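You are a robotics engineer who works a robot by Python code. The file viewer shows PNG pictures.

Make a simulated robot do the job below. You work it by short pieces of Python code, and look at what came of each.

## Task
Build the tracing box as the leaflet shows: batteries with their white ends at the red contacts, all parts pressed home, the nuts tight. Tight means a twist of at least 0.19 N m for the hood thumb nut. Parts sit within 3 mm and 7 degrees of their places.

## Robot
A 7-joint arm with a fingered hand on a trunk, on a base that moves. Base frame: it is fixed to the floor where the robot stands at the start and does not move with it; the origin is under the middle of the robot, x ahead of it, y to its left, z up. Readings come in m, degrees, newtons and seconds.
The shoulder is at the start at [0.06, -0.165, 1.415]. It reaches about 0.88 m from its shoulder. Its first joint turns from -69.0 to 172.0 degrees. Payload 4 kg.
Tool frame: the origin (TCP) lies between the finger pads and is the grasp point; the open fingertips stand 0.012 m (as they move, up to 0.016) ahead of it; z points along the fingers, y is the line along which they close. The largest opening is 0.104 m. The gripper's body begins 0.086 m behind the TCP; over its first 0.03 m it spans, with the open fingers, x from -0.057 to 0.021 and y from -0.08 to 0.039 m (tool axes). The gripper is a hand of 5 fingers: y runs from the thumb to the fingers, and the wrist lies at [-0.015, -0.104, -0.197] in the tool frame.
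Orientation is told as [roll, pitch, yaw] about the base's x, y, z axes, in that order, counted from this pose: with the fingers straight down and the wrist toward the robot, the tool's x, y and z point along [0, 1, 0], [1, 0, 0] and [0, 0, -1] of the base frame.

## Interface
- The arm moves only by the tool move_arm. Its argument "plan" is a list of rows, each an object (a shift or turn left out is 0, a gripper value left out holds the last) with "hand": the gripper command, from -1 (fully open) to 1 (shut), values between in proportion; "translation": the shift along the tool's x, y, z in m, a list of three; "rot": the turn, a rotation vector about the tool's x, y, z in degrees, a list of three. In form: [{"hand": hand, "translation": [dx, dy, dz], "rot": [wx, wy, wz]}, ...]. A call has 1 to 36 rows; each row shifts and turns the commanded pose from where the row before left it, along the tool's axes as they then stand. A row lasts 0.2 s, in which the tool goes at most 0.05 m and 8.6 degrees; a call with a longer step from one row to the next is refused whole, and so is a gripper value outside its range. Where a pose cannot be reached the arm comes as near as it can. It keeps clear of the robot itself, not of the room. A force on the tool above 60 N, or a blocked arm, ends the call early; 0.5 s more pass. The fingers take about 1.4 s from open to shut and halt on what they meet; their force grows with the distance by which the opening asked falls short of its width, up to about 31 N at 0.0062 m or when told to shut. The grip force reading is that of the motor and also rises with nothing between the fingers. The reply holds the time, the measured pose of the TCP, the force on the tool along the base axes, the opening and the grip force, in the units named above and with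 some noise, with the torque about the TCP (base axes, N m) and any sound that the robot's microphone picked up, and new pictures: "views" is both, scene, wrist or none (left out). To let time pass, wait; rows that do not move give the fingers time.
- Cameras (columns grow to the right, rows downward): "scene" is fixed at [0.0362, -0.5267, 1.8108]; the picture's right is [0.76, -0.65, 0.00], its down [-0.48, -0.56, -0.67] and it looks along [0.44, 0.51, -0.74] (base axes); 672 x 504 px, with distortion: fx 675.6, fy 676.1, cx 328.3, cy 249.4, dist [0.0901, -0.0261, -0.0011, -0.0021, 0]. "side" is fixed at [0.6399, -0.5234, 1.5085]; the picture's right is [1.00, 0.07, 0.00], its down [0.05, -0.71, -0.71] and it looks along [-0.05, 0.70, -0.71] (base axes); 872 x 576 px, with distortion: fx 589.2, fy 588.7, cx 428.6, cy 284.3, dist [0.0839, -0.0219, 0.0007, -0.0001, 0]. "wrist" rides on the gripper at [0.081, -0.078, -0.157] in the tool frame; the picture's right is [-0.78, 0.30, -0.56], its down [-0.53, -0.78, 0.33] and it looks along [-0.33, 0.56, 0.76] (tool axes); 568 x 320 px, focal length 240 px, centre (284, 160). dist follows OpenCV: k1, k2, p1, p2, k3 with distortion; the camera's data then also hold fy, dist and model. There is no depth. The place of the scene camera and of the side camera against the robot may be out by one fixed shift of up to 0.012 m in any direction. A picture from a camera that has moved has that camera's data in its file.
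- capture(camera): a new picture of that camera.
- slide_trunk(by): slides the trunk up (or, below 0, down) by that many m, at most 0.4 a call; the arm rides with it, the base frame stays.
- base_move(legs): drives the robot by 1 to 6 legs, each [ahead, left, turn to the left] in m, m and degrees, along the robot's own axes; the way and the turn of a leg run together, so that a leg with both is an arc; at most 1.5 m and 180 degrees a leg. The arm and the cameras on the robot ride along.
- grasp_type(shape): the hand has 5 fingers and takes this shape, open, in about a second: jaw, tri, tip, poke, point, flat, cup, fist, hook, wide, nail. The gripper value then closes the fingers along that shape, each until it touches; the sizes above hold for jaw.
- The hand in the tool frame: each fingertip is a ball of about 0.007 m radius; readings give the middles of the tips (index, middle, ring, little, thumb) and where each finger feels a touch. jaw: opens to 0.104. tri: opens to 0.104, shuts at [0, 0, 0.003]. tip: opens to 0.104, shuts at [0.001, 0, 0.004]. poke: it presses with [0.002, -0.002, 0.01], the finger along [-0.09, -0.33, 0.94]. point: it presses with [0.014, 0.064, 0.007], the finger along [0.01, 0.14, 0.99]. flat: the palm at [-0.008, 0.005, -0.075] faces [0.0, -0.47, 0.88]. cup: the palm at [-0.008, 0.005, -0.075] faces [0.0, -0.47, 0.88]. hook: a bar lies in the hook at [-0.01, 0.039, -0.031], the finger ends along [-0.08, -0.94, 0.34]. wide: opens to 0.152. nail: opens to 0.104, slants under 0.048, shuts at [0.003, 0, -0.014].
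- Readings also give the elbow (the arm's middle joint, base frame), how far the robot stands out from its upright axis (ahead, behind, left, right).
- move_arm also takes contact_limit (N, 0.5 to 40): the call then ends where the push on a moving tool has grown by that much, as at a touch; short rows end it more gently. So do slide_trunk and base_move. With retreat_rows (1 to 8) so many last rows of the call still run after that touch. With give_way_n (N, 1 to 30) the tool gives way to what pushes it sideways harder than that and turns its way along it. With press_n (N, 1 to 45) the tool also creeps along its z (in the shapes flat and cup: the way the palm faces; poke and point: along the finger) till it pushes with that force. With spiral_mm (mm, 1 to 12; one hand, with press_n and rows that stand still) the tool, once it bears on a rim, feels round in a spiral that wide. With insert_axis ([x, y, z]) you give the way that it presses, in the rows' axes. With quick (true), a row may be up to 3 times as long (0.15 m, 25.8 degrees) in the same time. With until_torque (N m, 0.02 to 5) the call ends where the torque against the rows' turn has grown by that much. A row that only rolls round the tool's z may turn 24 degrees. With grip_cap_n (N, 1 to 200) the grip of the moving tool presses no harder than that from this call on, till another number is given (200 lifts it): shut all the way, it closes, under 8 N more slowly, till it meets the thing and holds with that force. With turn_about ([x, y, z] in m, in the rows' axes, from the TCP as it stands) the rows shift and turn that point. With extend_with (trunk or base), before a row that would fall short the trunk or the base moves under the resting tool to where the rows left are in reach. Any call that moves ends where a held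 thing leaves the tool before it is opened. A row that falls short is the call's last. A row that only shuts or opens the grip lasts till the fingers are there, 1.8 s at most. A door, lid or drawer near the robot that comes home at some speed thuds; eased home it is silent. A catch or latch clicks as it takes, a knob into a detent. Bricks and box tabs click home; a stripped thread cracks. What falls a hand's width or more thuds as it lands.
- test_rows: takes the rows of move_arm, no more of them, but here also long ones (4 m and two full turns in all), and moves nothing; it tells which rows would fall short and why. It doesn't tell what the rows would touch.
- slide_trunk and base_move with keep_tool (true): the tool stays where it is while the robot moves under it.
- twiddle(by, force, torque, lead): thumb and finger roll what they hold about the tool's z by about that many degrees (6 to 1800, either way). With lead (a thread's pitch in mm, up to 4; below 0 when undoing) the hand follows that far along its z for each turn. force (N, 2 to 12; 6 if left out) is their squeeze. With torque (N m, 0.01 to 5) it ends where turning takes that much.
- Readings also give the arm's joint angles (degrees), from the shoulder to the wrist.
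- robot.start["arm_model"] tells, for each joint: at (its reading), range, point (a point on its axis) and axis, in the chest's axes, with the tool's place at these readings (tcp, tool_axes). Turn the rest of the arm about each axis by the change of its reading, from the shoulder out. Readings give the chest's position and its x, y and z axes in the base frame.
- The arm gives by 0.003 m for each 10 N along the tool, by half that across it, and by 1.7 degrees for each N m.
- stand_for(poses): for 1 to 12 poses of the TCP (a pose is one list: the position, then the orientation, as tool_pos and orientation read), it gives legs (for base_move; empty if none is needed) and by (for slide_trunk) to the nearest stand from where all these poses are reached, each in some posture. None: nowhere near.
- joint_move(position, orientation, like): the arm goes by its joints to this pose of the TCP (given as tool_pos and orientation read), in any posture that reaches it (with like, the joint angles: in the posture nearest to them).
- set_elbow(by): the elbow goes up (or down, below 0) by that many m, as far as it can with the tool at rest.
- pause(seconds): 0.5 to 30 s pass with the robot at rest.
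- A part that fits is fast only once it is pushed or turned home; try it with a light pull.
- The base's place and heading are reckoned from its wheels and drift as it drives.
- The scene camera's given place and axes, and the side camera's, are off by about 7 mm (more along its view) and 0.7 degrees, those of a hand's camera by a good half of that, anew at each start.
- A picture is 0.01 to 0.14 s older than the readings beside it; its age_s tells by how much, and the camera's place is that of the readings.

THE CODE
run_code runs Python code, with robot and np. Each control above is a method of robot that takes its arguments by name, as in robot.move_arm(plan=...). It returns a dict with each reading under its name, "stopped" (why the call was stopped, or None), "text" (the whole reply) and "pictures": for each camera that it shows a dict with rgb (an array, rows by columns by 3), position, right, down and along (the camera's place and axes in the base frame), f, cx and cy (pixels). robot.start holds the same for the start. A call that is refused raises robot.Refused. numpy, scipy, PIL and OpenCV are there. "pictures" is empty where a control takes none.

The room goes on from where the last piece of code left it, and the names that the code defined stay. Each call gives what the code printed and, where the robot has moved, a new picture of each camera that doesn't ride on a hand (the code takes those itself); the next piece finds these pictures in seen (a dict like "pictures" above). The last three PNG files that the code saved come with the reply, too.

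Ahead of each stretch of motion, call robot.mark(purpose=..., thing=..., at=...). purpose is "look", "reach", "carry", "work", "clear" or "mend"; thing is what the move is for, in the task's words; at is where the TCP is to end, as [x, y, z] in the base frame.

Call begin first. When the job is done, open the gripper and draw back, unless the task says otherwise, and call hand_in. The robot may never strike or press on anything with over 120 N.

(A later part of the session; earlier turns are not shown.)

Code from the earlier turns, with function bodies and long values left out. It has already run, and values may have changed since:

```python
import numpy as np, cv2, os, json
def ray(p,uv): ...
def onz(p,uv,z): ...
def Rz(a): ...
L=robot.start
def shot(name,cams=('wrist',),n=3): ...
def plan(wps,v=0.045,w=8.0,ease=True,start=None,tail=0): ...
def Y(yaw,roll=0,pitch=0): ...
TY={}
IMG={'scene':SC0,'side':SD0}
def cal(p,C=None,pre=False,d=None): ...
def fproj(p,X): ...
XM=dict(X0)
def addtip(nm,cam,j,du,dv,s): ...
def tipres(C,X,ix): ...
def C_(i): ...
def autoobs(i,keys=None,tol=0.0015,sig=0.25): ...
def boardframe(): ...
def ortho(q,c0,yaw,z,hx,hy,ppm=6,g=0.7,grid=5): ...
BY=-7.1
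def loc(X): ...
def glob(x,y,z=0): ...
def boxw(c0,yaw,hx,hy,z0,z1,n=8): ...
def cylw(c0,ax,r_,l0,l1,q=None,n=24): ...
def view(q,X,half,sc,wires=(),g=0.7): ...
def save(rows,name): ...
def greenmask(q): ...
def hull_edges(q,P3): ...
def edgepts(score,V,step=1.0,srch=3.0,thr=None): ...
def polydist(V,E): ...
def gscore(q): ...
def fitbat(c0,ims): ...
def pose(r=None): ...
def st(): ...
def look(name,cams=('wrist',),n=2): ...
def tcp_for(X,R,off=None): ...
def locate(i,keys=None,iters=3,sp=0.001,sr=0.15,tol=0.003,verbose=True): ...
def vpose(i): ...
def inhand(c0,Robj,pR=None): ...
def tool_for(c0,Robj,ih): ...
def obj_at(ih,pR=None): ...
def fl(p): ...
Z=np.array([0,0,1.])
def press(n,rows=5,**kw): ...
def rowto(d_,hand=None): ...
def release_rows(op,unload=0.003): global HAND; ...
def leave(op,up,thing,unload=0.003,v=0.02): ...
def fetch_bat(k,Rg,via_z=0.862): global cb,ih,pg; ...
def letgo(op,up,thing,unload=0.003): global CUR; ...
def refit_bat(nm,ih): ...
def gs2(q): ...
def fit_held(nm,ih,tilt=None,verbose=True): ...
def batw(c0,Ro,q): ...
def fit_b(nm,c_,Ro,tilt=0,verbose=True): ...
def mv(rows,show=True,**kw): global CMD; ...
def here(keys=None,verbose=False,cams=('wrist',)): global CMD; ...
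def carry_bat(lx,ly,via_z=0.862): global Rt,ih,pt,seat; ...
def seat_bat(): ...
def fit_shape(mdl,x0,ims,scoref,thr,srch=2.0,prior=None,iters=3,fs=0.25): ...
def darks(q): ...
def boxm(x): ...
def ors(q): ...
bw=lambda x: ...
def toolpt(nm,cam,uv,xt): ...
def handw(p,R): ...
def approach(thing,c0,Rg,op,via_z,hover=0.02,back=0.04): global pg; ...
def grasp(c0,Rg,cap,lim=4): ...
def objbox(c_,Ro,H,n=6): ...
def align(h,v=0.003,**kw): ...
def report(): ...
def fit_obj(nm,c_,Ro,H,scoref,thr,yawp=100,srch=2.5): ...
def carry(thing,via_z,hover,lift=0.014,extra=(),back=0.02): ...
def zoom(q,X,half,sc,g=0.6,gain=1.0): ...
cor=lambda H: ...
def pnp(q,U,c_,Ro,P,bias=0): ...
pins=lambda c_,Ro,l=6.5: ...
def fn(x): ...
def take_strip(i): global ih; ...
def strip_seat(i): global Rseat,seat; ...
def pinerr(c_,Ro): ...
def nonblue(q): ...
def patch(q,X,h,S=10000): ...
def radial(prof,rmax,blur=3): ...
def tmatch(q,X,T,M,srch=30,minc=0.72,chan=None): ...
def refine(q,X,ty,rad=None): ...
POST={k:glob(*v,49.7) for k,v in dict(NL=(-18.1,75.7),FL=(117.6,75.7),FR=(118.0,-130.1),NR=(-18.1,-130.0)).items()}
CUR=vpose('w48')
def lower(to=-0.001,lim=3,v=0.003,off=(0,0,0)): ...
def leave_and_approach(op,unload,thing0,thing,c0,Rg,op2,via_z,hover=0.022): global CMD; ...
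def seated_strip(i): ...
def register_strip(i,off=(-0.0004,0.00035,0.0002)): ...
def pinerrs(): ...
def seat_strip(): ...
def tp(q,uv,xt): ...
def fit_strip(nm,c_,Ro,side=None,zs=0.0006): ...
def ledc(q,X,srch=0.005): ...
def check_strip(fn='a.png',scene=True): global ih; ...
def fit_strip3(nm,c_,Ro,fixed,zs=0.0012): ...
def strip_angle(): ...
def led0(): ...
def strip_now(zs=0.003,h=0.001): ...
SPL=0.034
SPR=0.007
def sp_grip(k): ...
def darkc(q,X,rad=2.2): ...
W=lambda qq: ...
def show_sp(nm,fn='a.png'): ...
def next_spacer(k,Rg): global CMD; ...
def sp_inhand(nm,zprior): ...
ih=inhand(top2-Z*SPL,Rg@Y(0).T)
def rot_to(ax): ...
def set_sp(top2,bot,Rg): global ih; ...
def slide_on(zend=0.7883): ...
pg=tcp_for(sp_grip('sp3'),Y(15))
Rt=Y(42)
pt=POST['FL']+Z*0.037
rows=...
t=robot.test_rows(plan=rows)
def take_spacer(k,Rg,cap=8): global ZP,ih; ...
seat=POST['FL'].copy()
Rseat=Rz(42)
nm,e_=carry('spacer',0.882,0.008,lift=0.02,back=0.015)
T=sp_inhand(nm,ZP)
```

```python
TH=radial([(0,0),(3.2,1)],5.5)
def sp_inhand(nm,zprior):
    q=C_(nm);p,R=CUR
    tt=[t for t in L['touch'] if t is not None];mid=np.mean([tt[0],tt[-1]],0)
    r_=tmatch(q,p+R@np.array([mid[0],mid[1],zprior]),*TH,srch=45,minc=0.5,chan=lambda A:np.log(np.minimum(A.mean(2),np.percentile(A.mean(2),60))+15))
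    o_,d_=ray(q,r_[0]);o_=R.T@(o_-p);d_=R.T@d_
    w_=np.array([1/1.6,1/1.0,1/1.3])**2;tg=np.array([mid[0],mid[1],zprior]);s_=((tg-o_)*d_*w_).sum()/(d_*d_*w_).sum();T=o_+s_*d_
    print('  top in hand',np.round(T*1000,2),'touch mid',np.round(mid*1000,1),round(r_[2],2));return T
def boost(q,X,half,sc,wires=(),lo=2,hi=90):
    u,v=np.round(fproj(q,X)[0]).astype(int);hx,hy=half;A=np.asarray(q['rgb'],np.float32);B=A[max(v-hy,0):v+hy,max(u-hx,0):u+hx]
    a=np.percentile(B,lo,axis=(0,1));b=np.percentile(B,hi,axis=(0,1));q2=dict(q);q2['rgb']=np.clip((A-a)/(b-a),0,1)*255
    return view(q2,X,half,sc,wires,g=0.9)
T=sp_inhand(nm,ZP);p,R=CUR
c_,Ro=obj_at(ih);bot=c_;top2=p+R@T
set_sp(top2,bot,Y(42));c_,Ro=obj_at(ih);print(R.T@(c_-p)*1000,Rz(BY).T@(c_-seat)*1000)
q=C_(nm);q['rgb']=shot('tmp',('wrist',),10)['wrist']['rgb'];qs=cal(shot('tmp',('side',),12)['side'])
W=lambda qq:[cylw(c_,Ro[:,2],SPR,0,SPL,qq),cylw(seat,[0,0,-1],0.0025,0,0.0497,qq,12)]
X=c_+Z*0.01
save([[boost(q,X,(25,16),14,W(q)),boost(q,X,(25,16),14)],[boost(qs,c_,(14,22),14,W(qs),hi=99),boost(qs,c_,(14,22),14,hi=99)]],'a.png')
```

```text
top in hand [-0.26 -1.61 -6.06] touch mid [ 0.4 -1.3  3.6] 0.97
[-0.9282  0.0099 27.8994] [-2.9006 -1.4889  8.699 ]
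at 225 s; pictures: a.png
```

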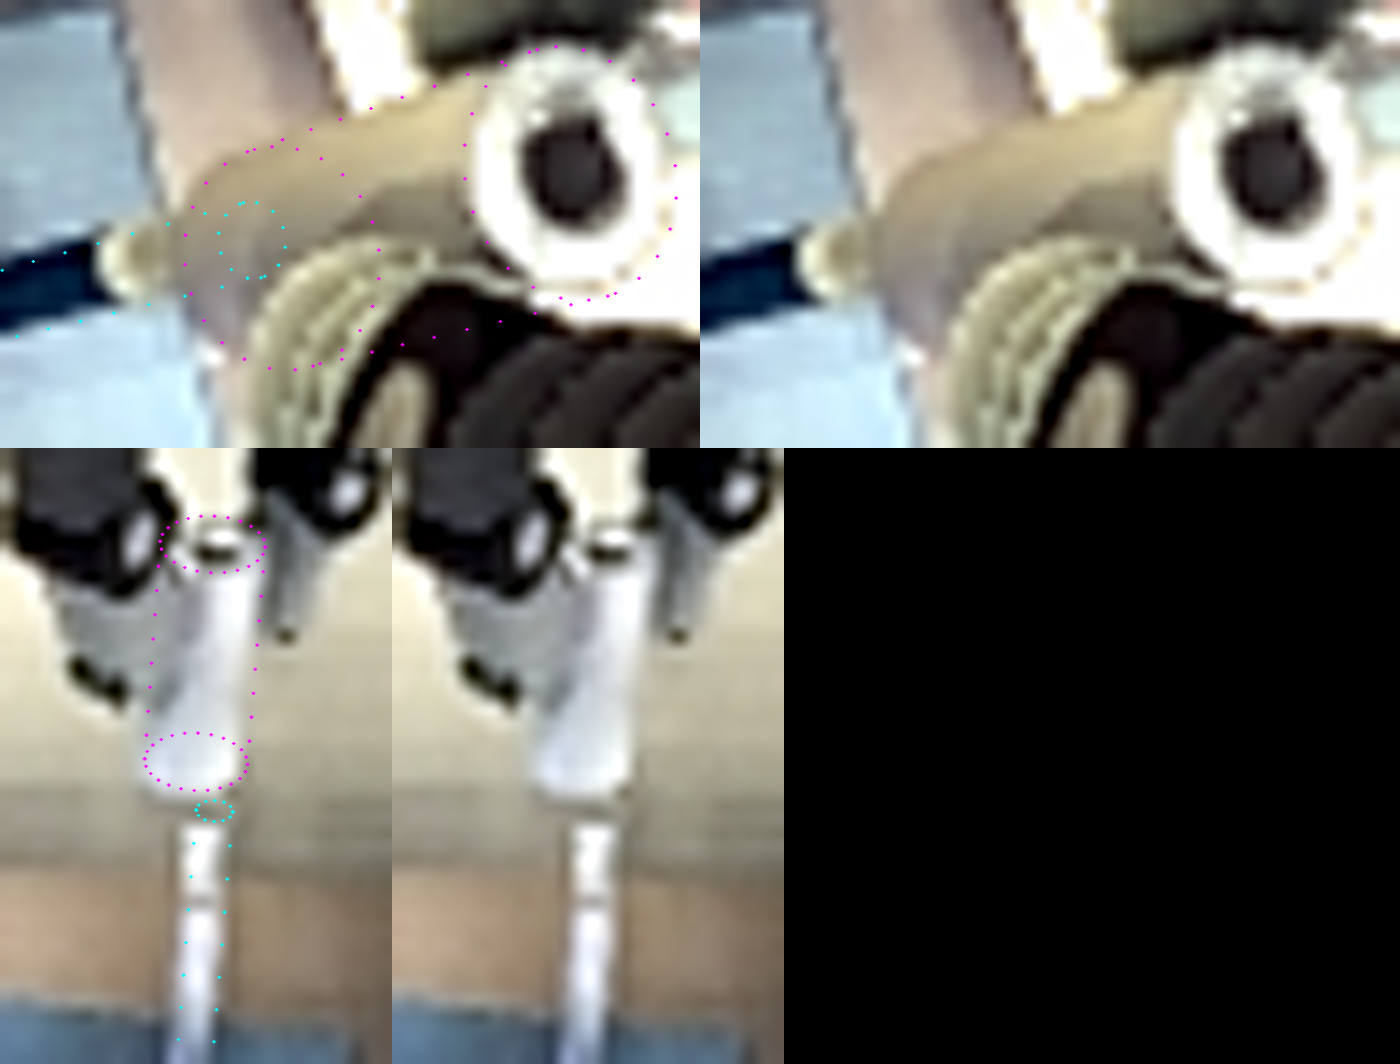

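```python
seat=POST['FL']+[-0.0004,0,0]
nm=slide_on();show_sp(nm)
if obj_at(ih)[0][2]<0.7915: next_spacer('sp4',Y(-3))
```

```text
time_s=228.5 | tool_p=[0.6877, 0.4225, 0.8158] | orient=[1.2, 3.0, 42.2] | wrist_=[-0.5, 0.6, 1.2] | torque=[0.0, 0.0, -0.02] | openin=0.0102 | grippe=4.6 | stoppe=None
   > touch: [[0.0, 0.0056, 0.0036], -, -, -, [0.0007, -0.0078, 0.0035]]
   > joints allow a turn about the tool's z of: [40.0, -10.0]
  w99 [6] at [687.2 424.3 815.4] [ 1.21  2.95 42.22] corr [-0.6  1.3  0.2]
    act-cmd [ 1.1 -0.5  1.2] [ 0.11 -0.21  0.03]
  err [ -0.09   0.63 -50.38] [-0.08  0.21  0.01]
  bottom z 0.7875724664575705
  w100 [6] at [686.9 423.9 855.8] [ 1.21  2.86 42.21] corr [-0.2  1.   0.2]
    cmd reset
time_s=235.6 | tool_p=[0.6638, -0.1939, 0.8397] | orient=[-0.1, 0.3, -3.0] | wrist_=[0.9, 0.2, 0.0] | torque=[0.05, -0.01, -0.03] | openin=0.0253 | grippe=0.0 | stoppe=None
   > joints allow a turn about the tool's z of: [170.0, -10.0]
  w101 [7] at [ 663.8 -193.5  837.7] [-0.17  0.21 -2.99] corr [-0.2  0.4 -1.3]
    act-cmd [1.6 0.3 1.8] [-0.16  0.22  0.01]
[ 1.6381  0.3359 21.8326]
  top [-1.1945 -0.021   0.    ]
at 236 s; pictures: scene, side, a.png, c.png
```

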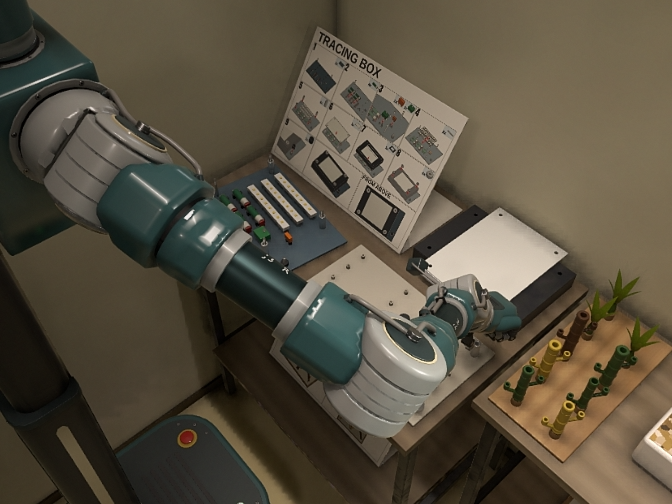

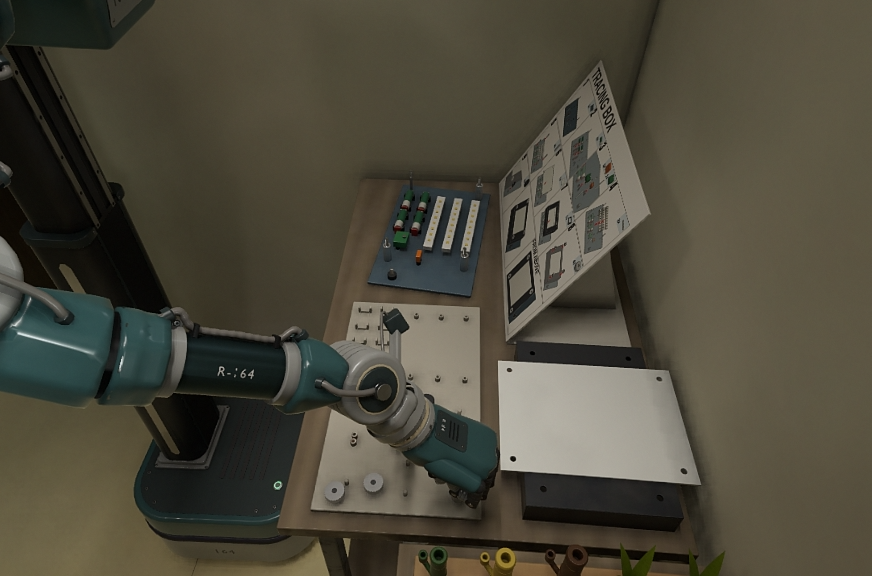

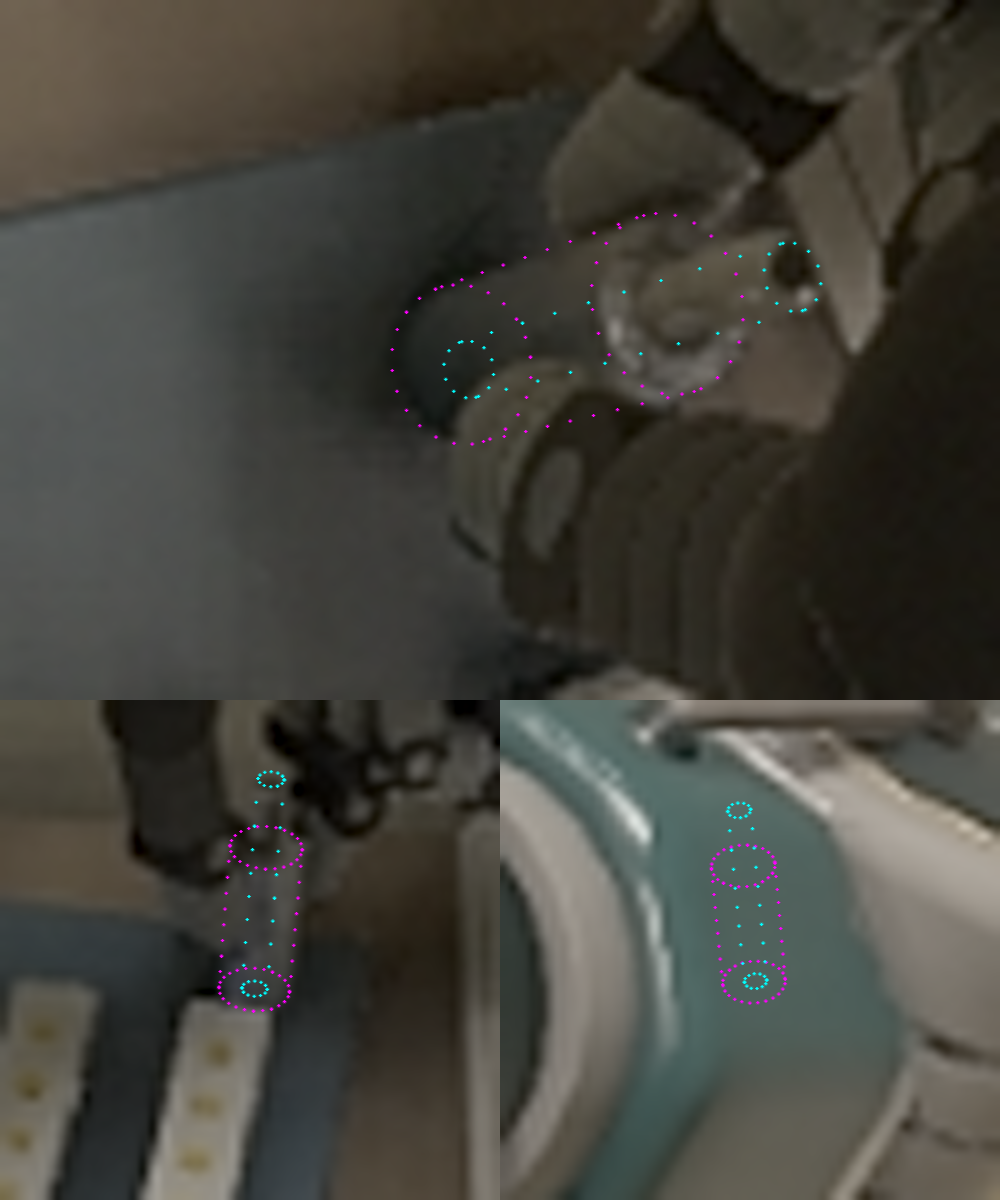

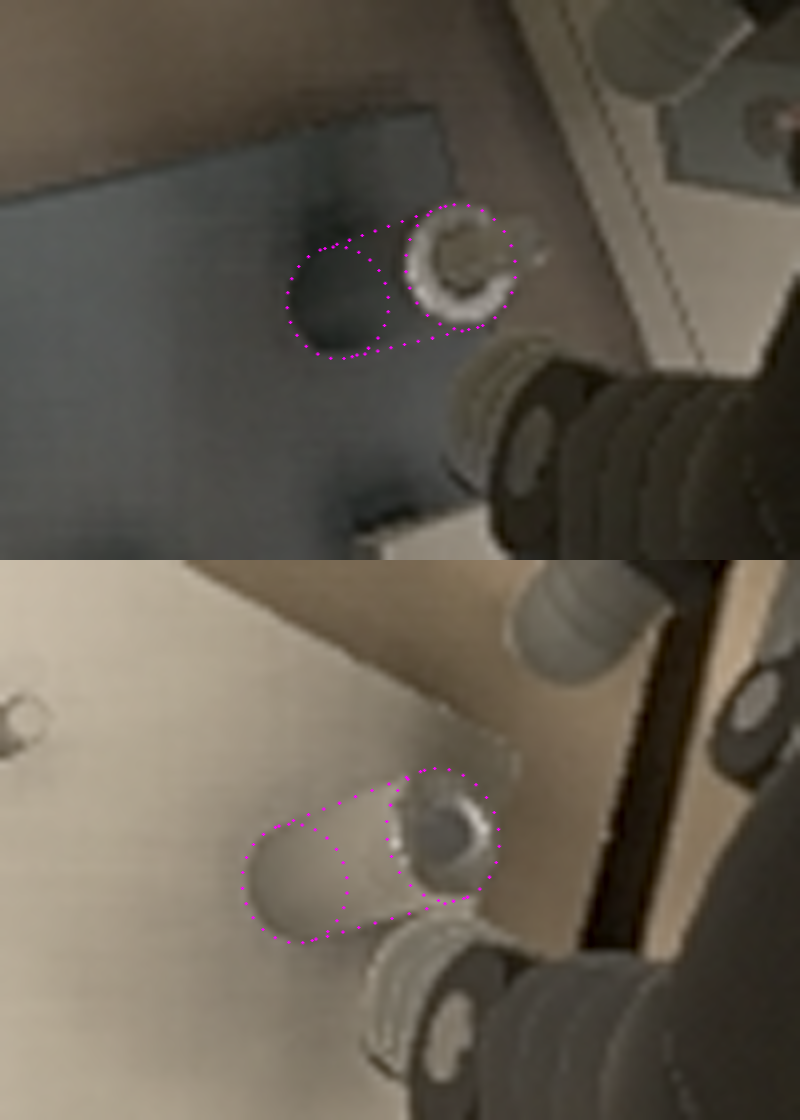

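```python
nm0=take_spacer('sp4',Y(-3),cap=9)
assert 0.006<L['opening']<0.017
seat=POST['NL'].copy();Rseat=Rz(42)
nm,e_=carry('spacer',0.884,0.008,lift=0.02,back=0.015)
def check_sp(nm):
    T=sp_inhand(nm,ZP);p,R=CUR;c_,Ro=obj_at(ih);print('  top drift',T*1000-(ih[0]+ih[1][:,2]*SPL)*1000)
    set_sp(p+R@T,c_,Rseat@Y(0));c_,Ro=obj_at(ih);print(R.T@(c_-p)*1000,Rz(BY).T@(c_-seat)*1000)
    q=C_(nm);q['rgb']=shot('tmp',('wrist',),10)['wrist']['rgb'];qs=cal(shot('tmp',('side',),12)['side'])
    W=lambda qq:[cylw(c_,Ro[:,2],SPR,0,SPL,qq),cylw(seat,[0,0,-1],0.0025,0,0.0497,qq,12)]
    X=c_
    save([[boost(q,X,(30,16),12,W(q)),boost(q,X,(30,16),12)],[boost(qs,c_,(14,22),14,W(qs),hi=99),boost(qs,c_,(14,22),14,hi=99)]],'a.png')
check_sp(nm)
```

```text
time_s=237.2 | tool_p=[0.6618, -0.1945, 0.8149] | orient=[0.3, 0.1, -2.8] | wrist_=[0.5, -0.2, -0.7] | torque=[0.01, 0.0, -0.02] | openin=0.0253 | grippe=0.0 | stoppe=None
   > joints allow a turn about the tool's z of: [160.0, -10.0]
time_s=238.7 | tool_p=[0.6619, -0.1944, 0.815] | orient=[0.3, 0.0, -2.8] | wrist_=[0.2, 0.8, 0.2] | torque=[-0.04, -0.01, -0.02] | openin=0.0081 | grippe=8.7 | stoppe=None
   > mean force: [0.27, -0.21, 0.19]
   > touch: [[0.0005, 0.0065, 0.0042], -, -, -, [-0.0005, -0.0076, 0.0029]]
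   > joints allow a turn about the tool's z of: [160.0, -10.0]
  w102 [6] at [ 662.6 -193.1  815.2] [ 0.37 -0.08 -3.  ] corr [ 0.6  0.9 -0.1]
    act-cmd [1.9 1.  1.2] [0.21 0.12 0.02]
[0.0018, 0.0116, 0.0041] [0.0002, -0.012, 0.0035]
Traceback (most recent call last):
  File "code120", line 1, in <module>
    nm0=take_spacer('sp4',Y(-3),cap=9)
  File "code117", line 6, in take_spacer
    top=np.r_[XM[k][:2],0.7872+SPL];ZP=(R.T@(top-p))[2]-0.0004;T=sp_inhand(nm,ZP);top2=p+R@T;print('  top moved',np.round((top2-top)*1000,2))
                                                                 ~~~~~~~~~^^^^^^^
  File "code118", line 6, in sp_inhand
    o_,d_=ray(q,r_[0]);o_=R.T@(o_-p);d_=R.T@d_
                ~~^^^
TypeError: 'NoneType' object is not subscriptable
at 239 s; pictures: scene, side
```

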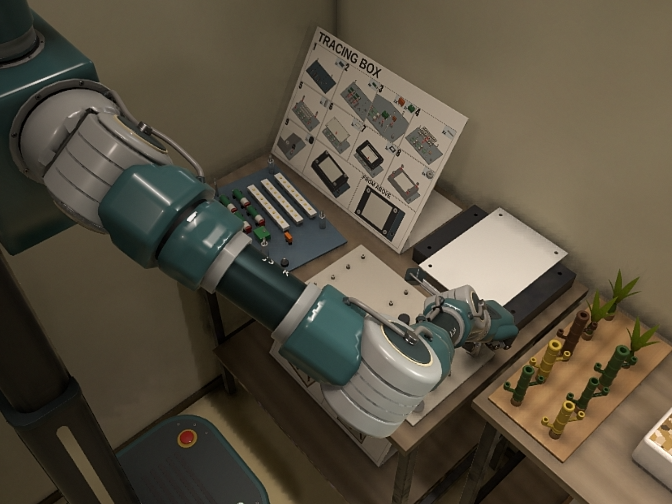

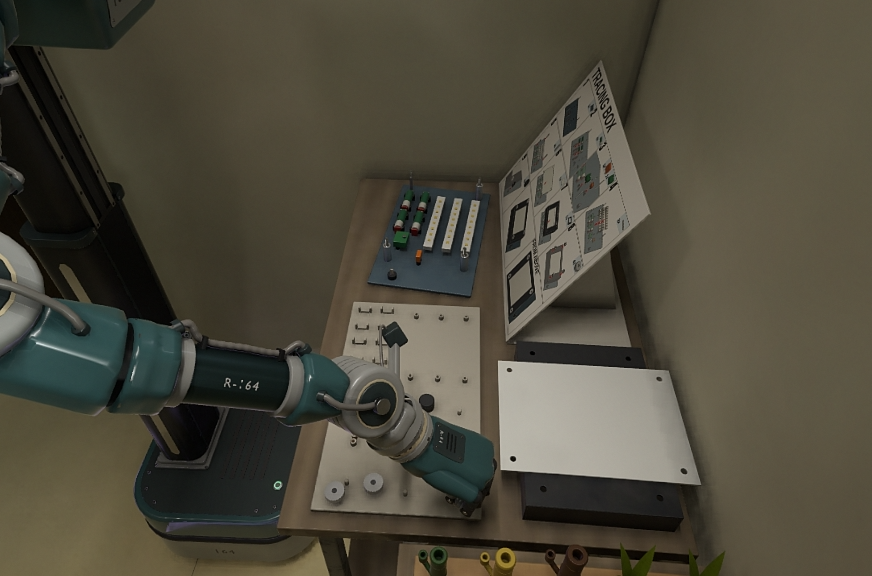

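```python
nm='w102';q=C_(nm);top=np.r_[XM['sp4'][:2],0.7872+SPL]
save([[boost(q,top-Z*0.012,(30,20),12,[cylw(top,-Z,SPR,0,SPL,q)]),boost(q,top-Z*0.012,(30,20),12)]],'a.png')
```

```text
at 239 s; pictures: a.png
```

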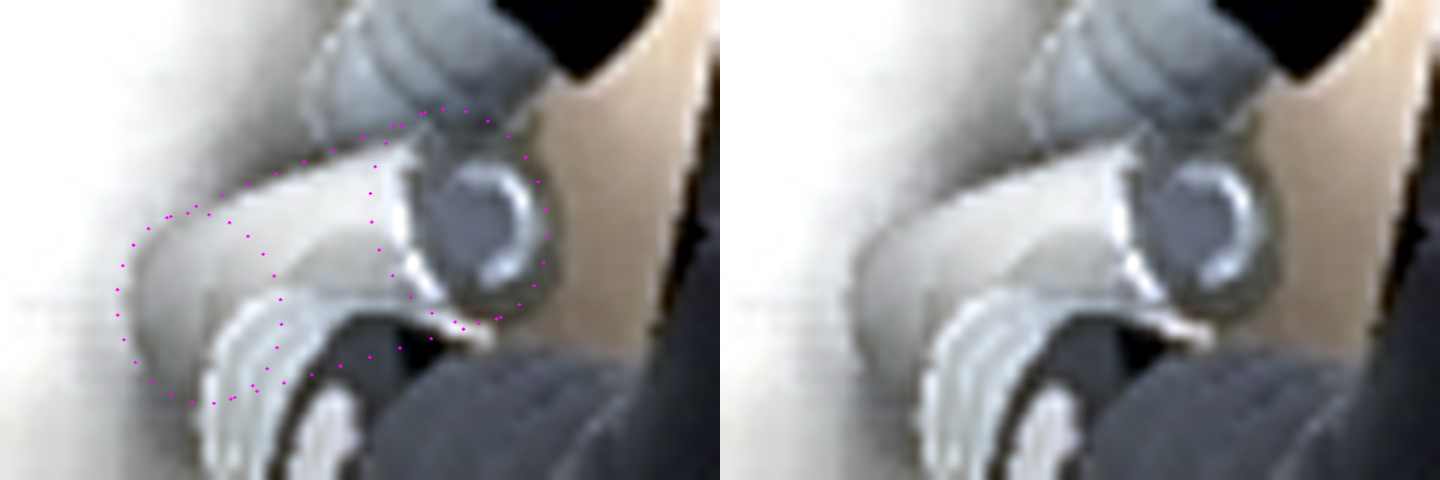

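```python
p,R=CUR
top2=onz(q,fproj(q,top)[0]+[1.7,0.3],top[2]+0.0006);print((top2-top)*1000,R.T@(top2-p)*1000)
set_sp(top2,np.r_[XM['sp4'][:2]+[0.0001,-0.0005],0.7878],Y(-3))
def check_sp(nm):
    p,R=CUR;c_,Ro=obj_at(ih)
    try:
        T=sp_inhand(nm,ZP);print('  top drift',T*1000-(ih[0]+ih[1][:,2]*SPL)*1000);set_sp(p+R@T,c_,Rseat@Y(0))
    except TypeError: print('no bore match')
    c_,Ro=obj_at(ih);print(R.T@(c_-p)*1000,Rz(BY).T@(c_-seat)*1000)
    q=C_(nm);q['rgb']=shot('tmp',('wrist',),10)['wrist']['rgb'];qs=cal(shot('tmp',('side',),12)['side'])
    W=lambda qq:[cylw(c_,Ro[:,2],SPR,0,SPL,qq),cylw(seat,[0,0,-1],0.0025,0,0.0497,qq,12)]
    X=c_
    save([[boost(q,X,(30,16),12,W(q)),boost(q,X,(30,16),12)],[boost(qs,c_,(14,22),14,W(qs),hi=99),boost(qs,c_,(14,22),14,hi=99)]],'a.png')
seat=POST['NL'].copy();Rseat=Rz(42)
nm,e_=carry('spacer',0.884,0.008,lift=0.02,back=0.015)
check_sp(nm)
```

```text
[ 0.1777 -1.1994  0.6   ] [-1.5528 -0.0837 -6.5625]
time_s=243.9 | tool_p=[0.5496, 0.4394, 0.8699] | orient=[-1.1, -0.2, 41.8] | wrist_=[0.0, 0.0, -0.7] | torque=[-0.02, 0.01, 0.02] | openin=0.0082 | grippe=8.4 | stoppe=None
   > touch: [[0.0005, 0.0061, 0.0039], -, -, -, [-0.0015, -0.0068, 0.0027]]
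   > joints allow a turn about the tool's z of: [40.0, -110.0]
  w103 [12] at [549.  440.5 869.9] [-1.06 -0.17 41.86] corr [-0.6 -0.1 -0.2]
    act-cmd [-0.4  0.8  0.3] [-0.05  0.03 -0.13]
  err [-2.15 -0.31  4.53] [-0.26 -0.1  -0.15]
  top in hand [-1.44 -0.64 -6.45] touch mid [-0.5 -0.3  3.3] 0.95
  top drift [ 0.1107 -0.5524  0.114 ]
[-1.0788 -0.2432 27.5473] [-2.1522 -0.3133  4.416 ]
at 244 s; pictures: scene, side, a.png
```

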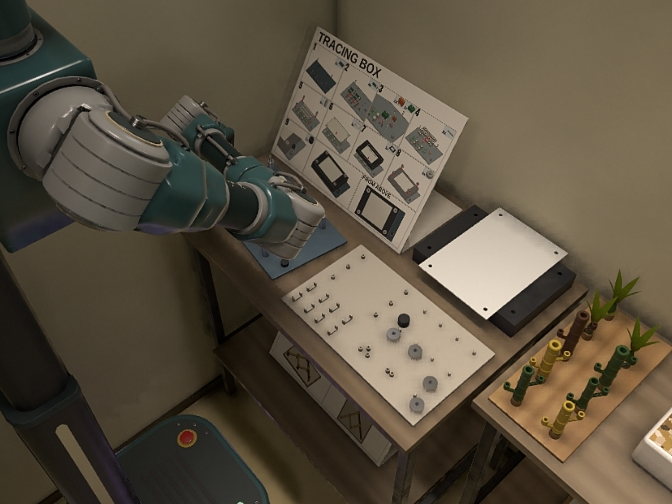

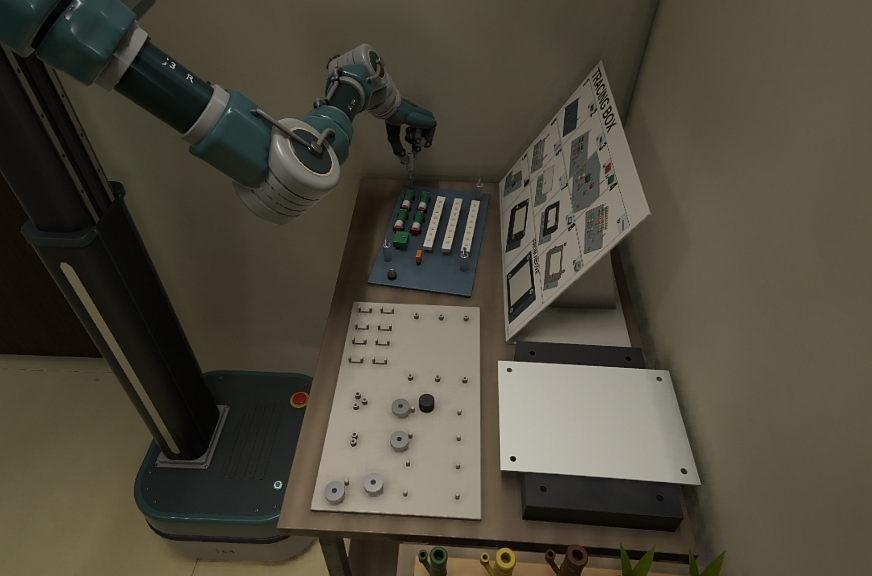

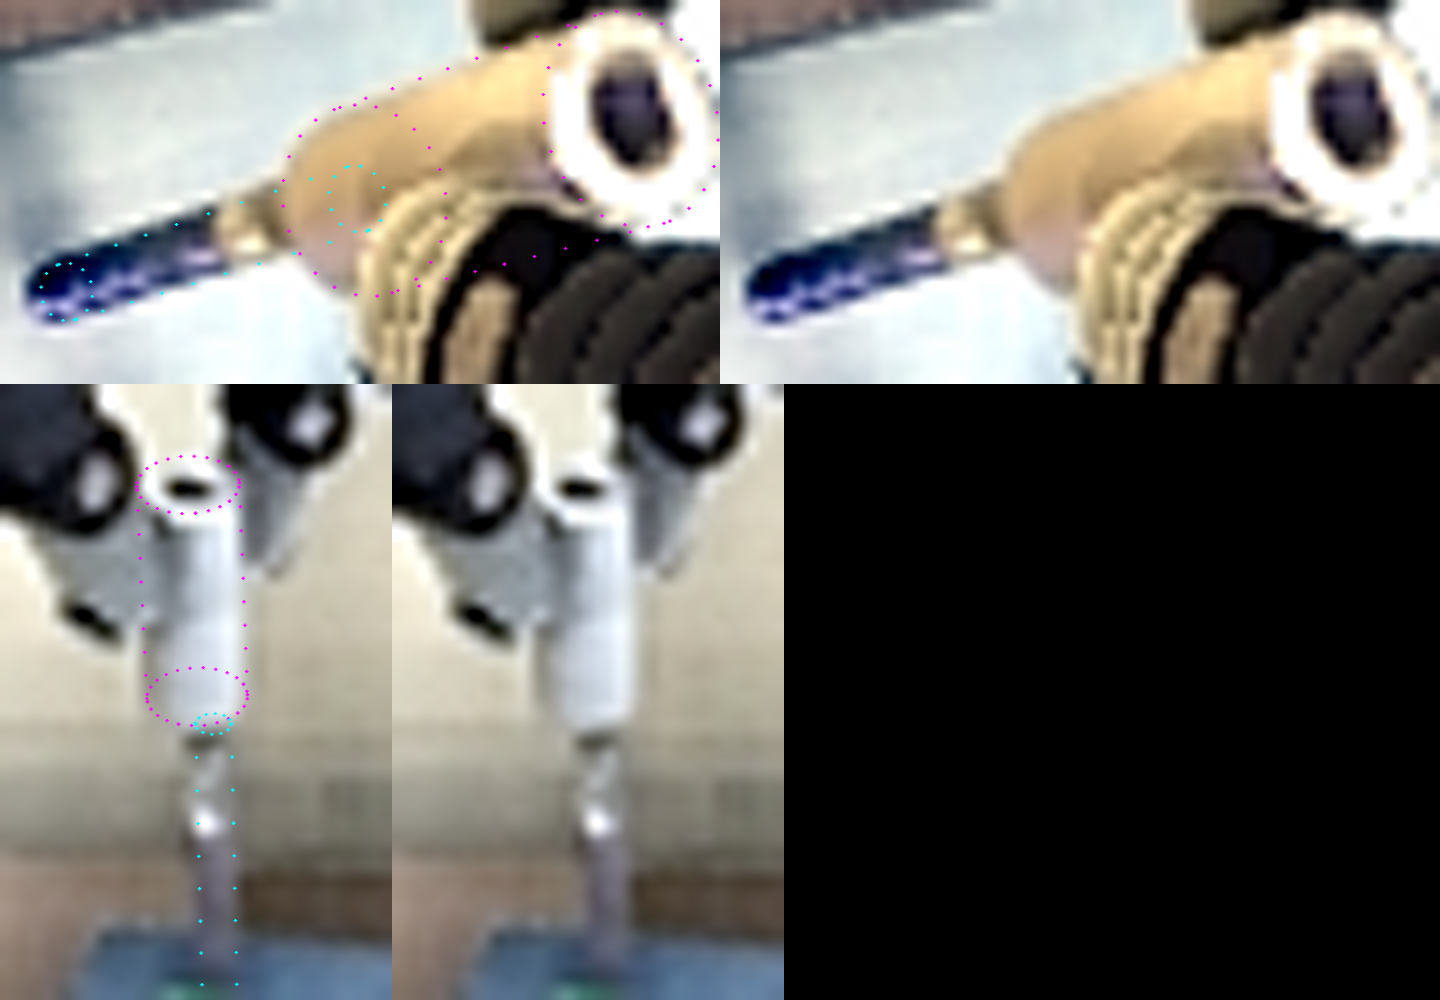

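```python
seat=POST['NL']+[-0.0006,0.0003,0]
nm=slide_on();show_sp(nm)
if obj_at(ih)[0][2]<0.7915: next_spacer(None,None)
print(L['joint angles'])
```

```text
time_s=247.0 | tool_p=[0.5529, 0.44, 0.8145] | orient=[-0.6, 0.5, 41.7] | wrist_=[-1.2, 0.5, 2.7] | torque=[0.01, -0.02, -0.02] | openin=0.0085 | grippe=9.3 | stoppe=None
   > touch: [[0.0003, 0.0059, 0.0047], -, -, -, [0.0, -0.0083, 0.0032]]
   > joints allow a turn about the tool's z of: [40.0, -40.0]
  w104 [9] at [551.8 441.1 814.5] [-0.52  0.46 41.83] corr [-0.2  0.1 -0.2]
    act-cmd [0.4 0.9 0.2] [ 0.15 -0.06 -0.16]
  err [  0.83   0.31 -51.  ] [ 0.2  -0.09 -0.03]
  bottom z 0.7869562124325608
  w105 [12] at [550.9 441.2 854.9] [-0.58  0.8  41.92] corr [-0.   0.1  0. ]
    cmd reset
[42.2, -2.3, -88.6, 80.2, 14.6, -60.5, 50.6]
at 249 s; pictures: scene, side, a.png, c.png
```

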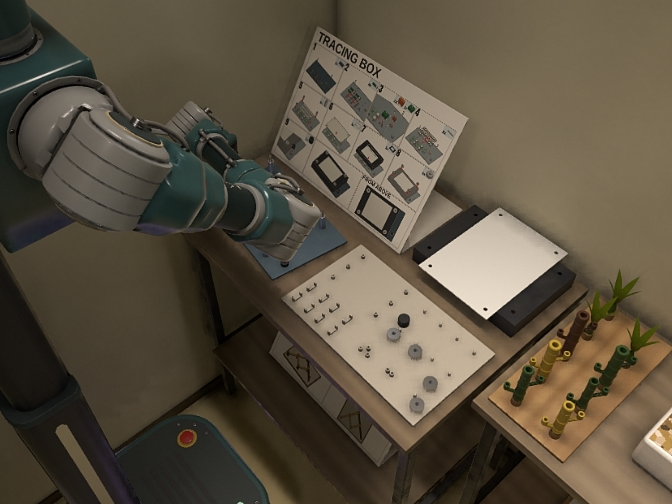

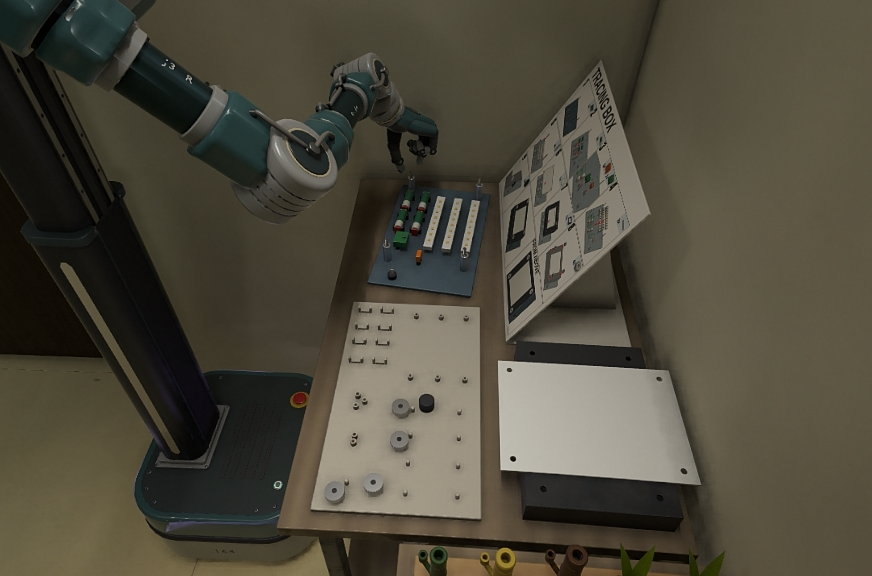

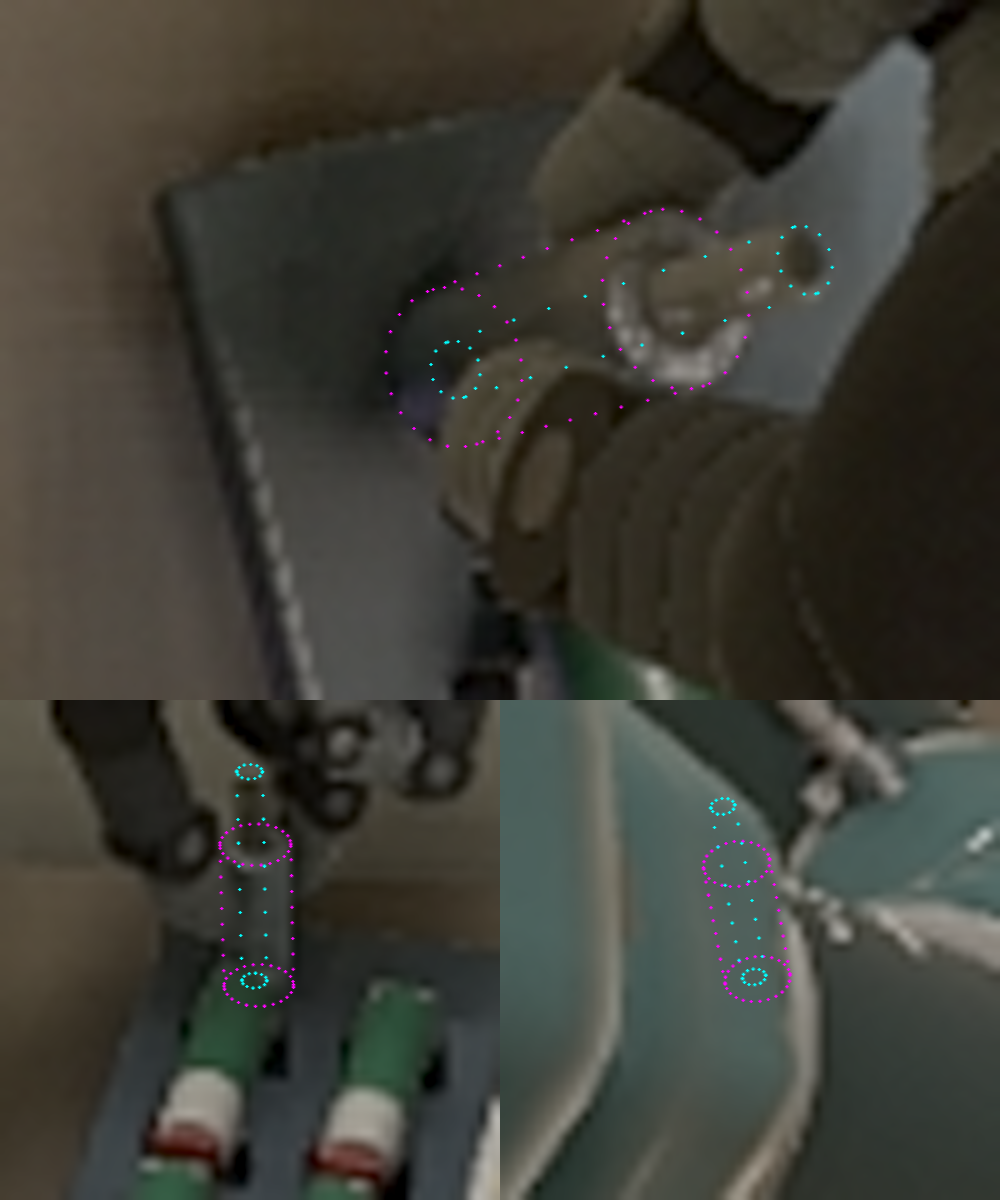

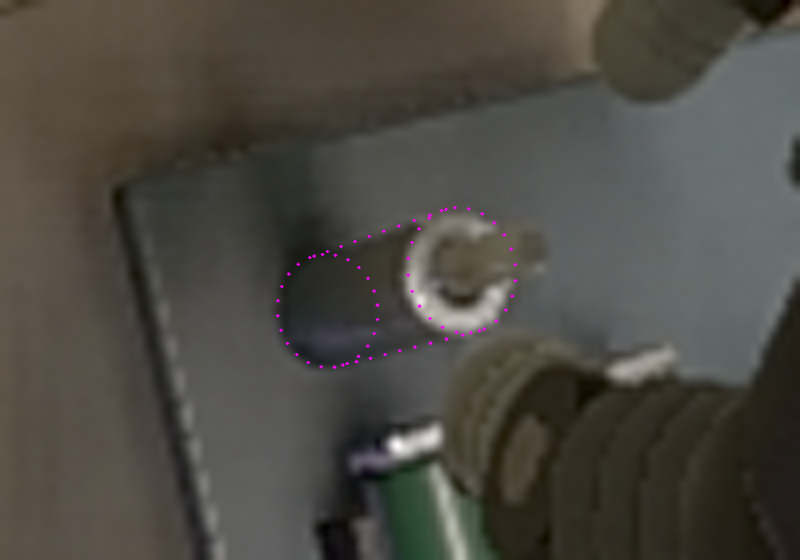

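```python
for k in ['dcNL','dcNR','dcFL','dcFR','dNL','dNR','dFL','dFR','hcNL','hcFL','hcNR','hcFR','hbNR','hbFR','hNL','hNR','hFL','hFR','tNL','tFL','tFR','tNR','bNL','bFL','bFR','bNR']: print(k,np.round(XM[k]*1000,1))
im=lambda n:cv2.resize((np.clip(np.asarray(IMG[n]['rgb'],np.float32)/255,0,1)**0.8*255).astype(np.uint8),None,fx=2,fy=2,interpolation=cv2.INTER_CUBIC)
save([[im('w83')],[im('w96')]],'a.png')
```

```text
dcNL [713.8  -4.4 822.1]
dcNR [ 713.  -171.4  822.1]
dcFL [951.3  -4.5 822.1]
dcFR [ 950.1 -171.8  822.1]
dNL [729.4 -19.8 822.1]
dNR [ 729.  -155.5  822.2]
dFL [934.6 -20.2 822.1]
dFR [ 934.3 -155.8  822.1]
hcNL [743.   35.7 817.8]
hcFL [920.7  33.9 820.6]
hcNR [ 742.8 -211.6  816.9]
hcFR [ 920.8 -212.5  818.4]
hbNR [ 742.3 -212.   782.2]
hbFR [ 920.3 -213.1  784. ]
hNL [764.5  15.1 819.4]
hNR [ 763.7 -190.3  819.2]
hFL [899.9  14.7 819. ]
hFR [ 899.3 -190.7  819. ]
tNL [482.6 128.6 786.8]
tFL [690.7 129.6 786.8]
tFR [ 691.8 -216.6  786.7]
tNR [ 484.2 -218.4  786.7]
bNL [533.1 461.7 788.1]
bFL [709.5 440.2 788.1]
bFR [673.8 155.1 788. ]
bNR [498.1 176.8 788. ]
at 249 s; pictures: a.png
```

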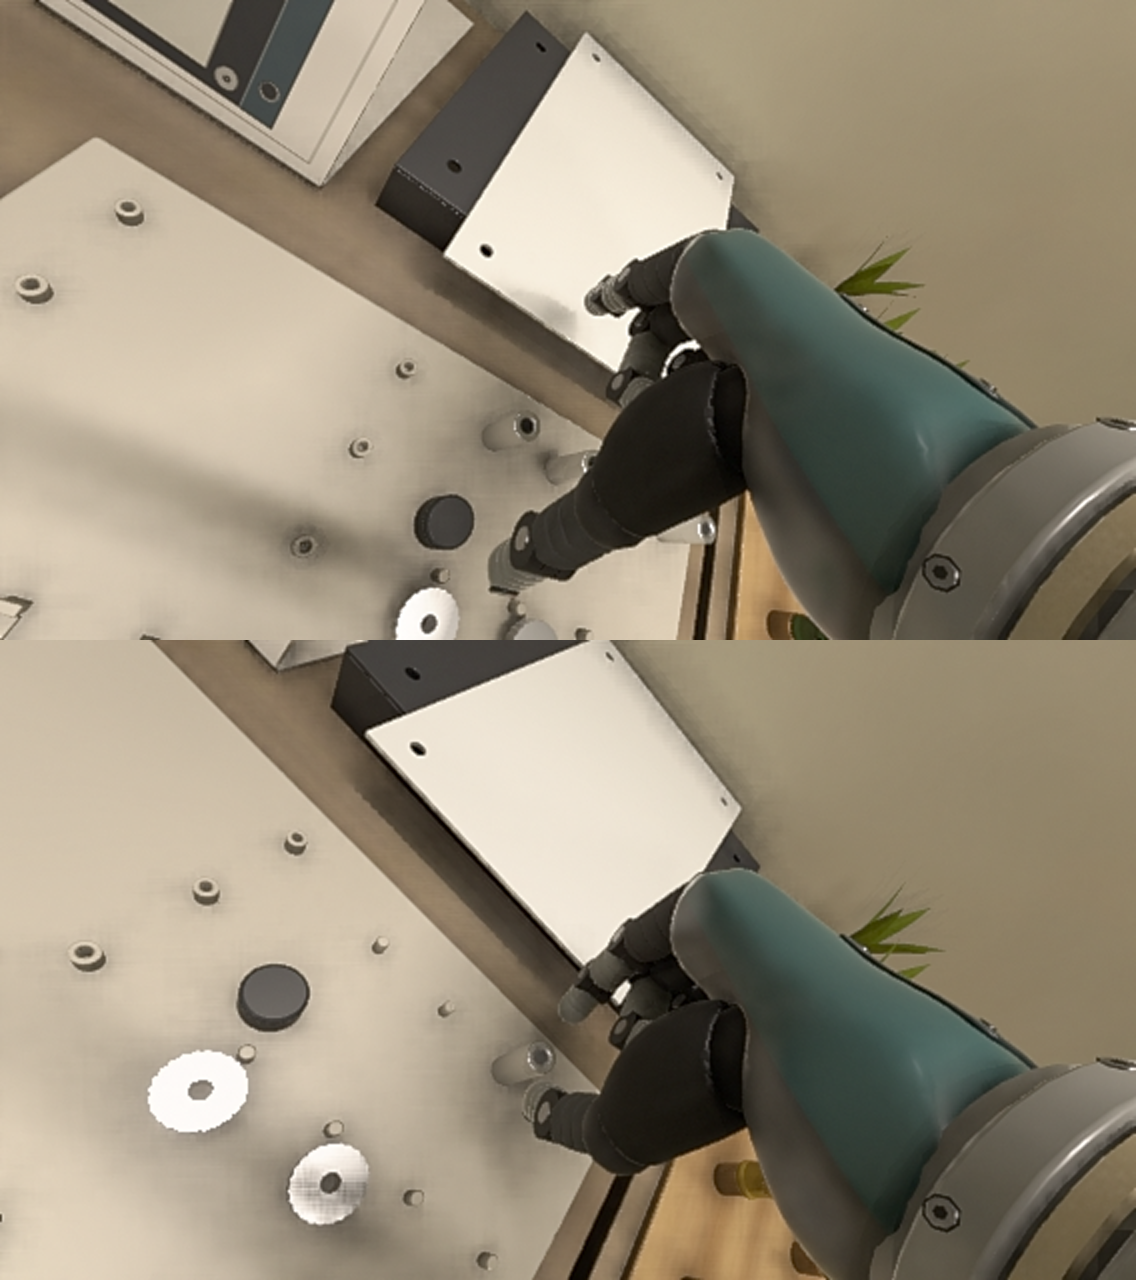

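```python
def toolplane(nm,x,ppm=6,yr=(-70,70),zr=(-100,20)):
    q=C_(nm);p,R=vpose(nm);ys=np.arange(*yr,1/ppm);zs=np.arange(*zr,1/ppm);gy,gz=np.meshgrid(ys,zs)
    P=np.c_[np.full(gy.size,x),gy.ravel(),gz.ravel()]/1000@R.T+p;uv=fproj(q,P).reshape(gy.shape+(2,)).astype(np.float32)
    A=cv2.remap(np.asarray(q['rgb'],np.float32),uv[...,0],uv[...,1],cv2.INTER_CUBIC);A=np.ascontiguousarray((np.clip(A/255,0,1)**0.5*255).astype(np.uint8))
    for y in range(yr[0],yr[1],10):
        for z in range(zr[0],zr[1],10): cv2.circle(A,(int((y-yr[0])*ppm),int((z-zr[0])*ppm)),2,(0,255,255) if y==0 or z==0 else (255,0,255),-1)
    return A
save([[toolplane('w75',16),toolplane('w73',16)]],'a.png')
qs=cal(shot('tmp',('side',),10)['side'])
row1=[ortho(C_('w96'),XM['dNL'],0,0.8221,20,20,10),ortho(C_('w83'),XM['dNL'],0,0.8221,20,20,10),ortho(qs,XM['dNR'],0,0.8221,20,20,10)]
row2=[view(C_('w96'),XM['dcNL'],20,10,[XM['dcNL']+np.outer([0,1,2,3,4,5],[0,0,-0.001])],g=1.5),view(C_('w91'),np.r_[XM['sp1'][:2],0.79],20,10,[cylw(np.r_[XM['sp1'][:2],0.787],Z,0.0028,0,0.01,None,12)]),ortho(C_('w93'),glob(37.9,-127.2,20.5),BY,0.809,20,20,10)]
save([row1,row2],'b.png')
```

```text
at 249 s; pictures: a.png, b.png
```

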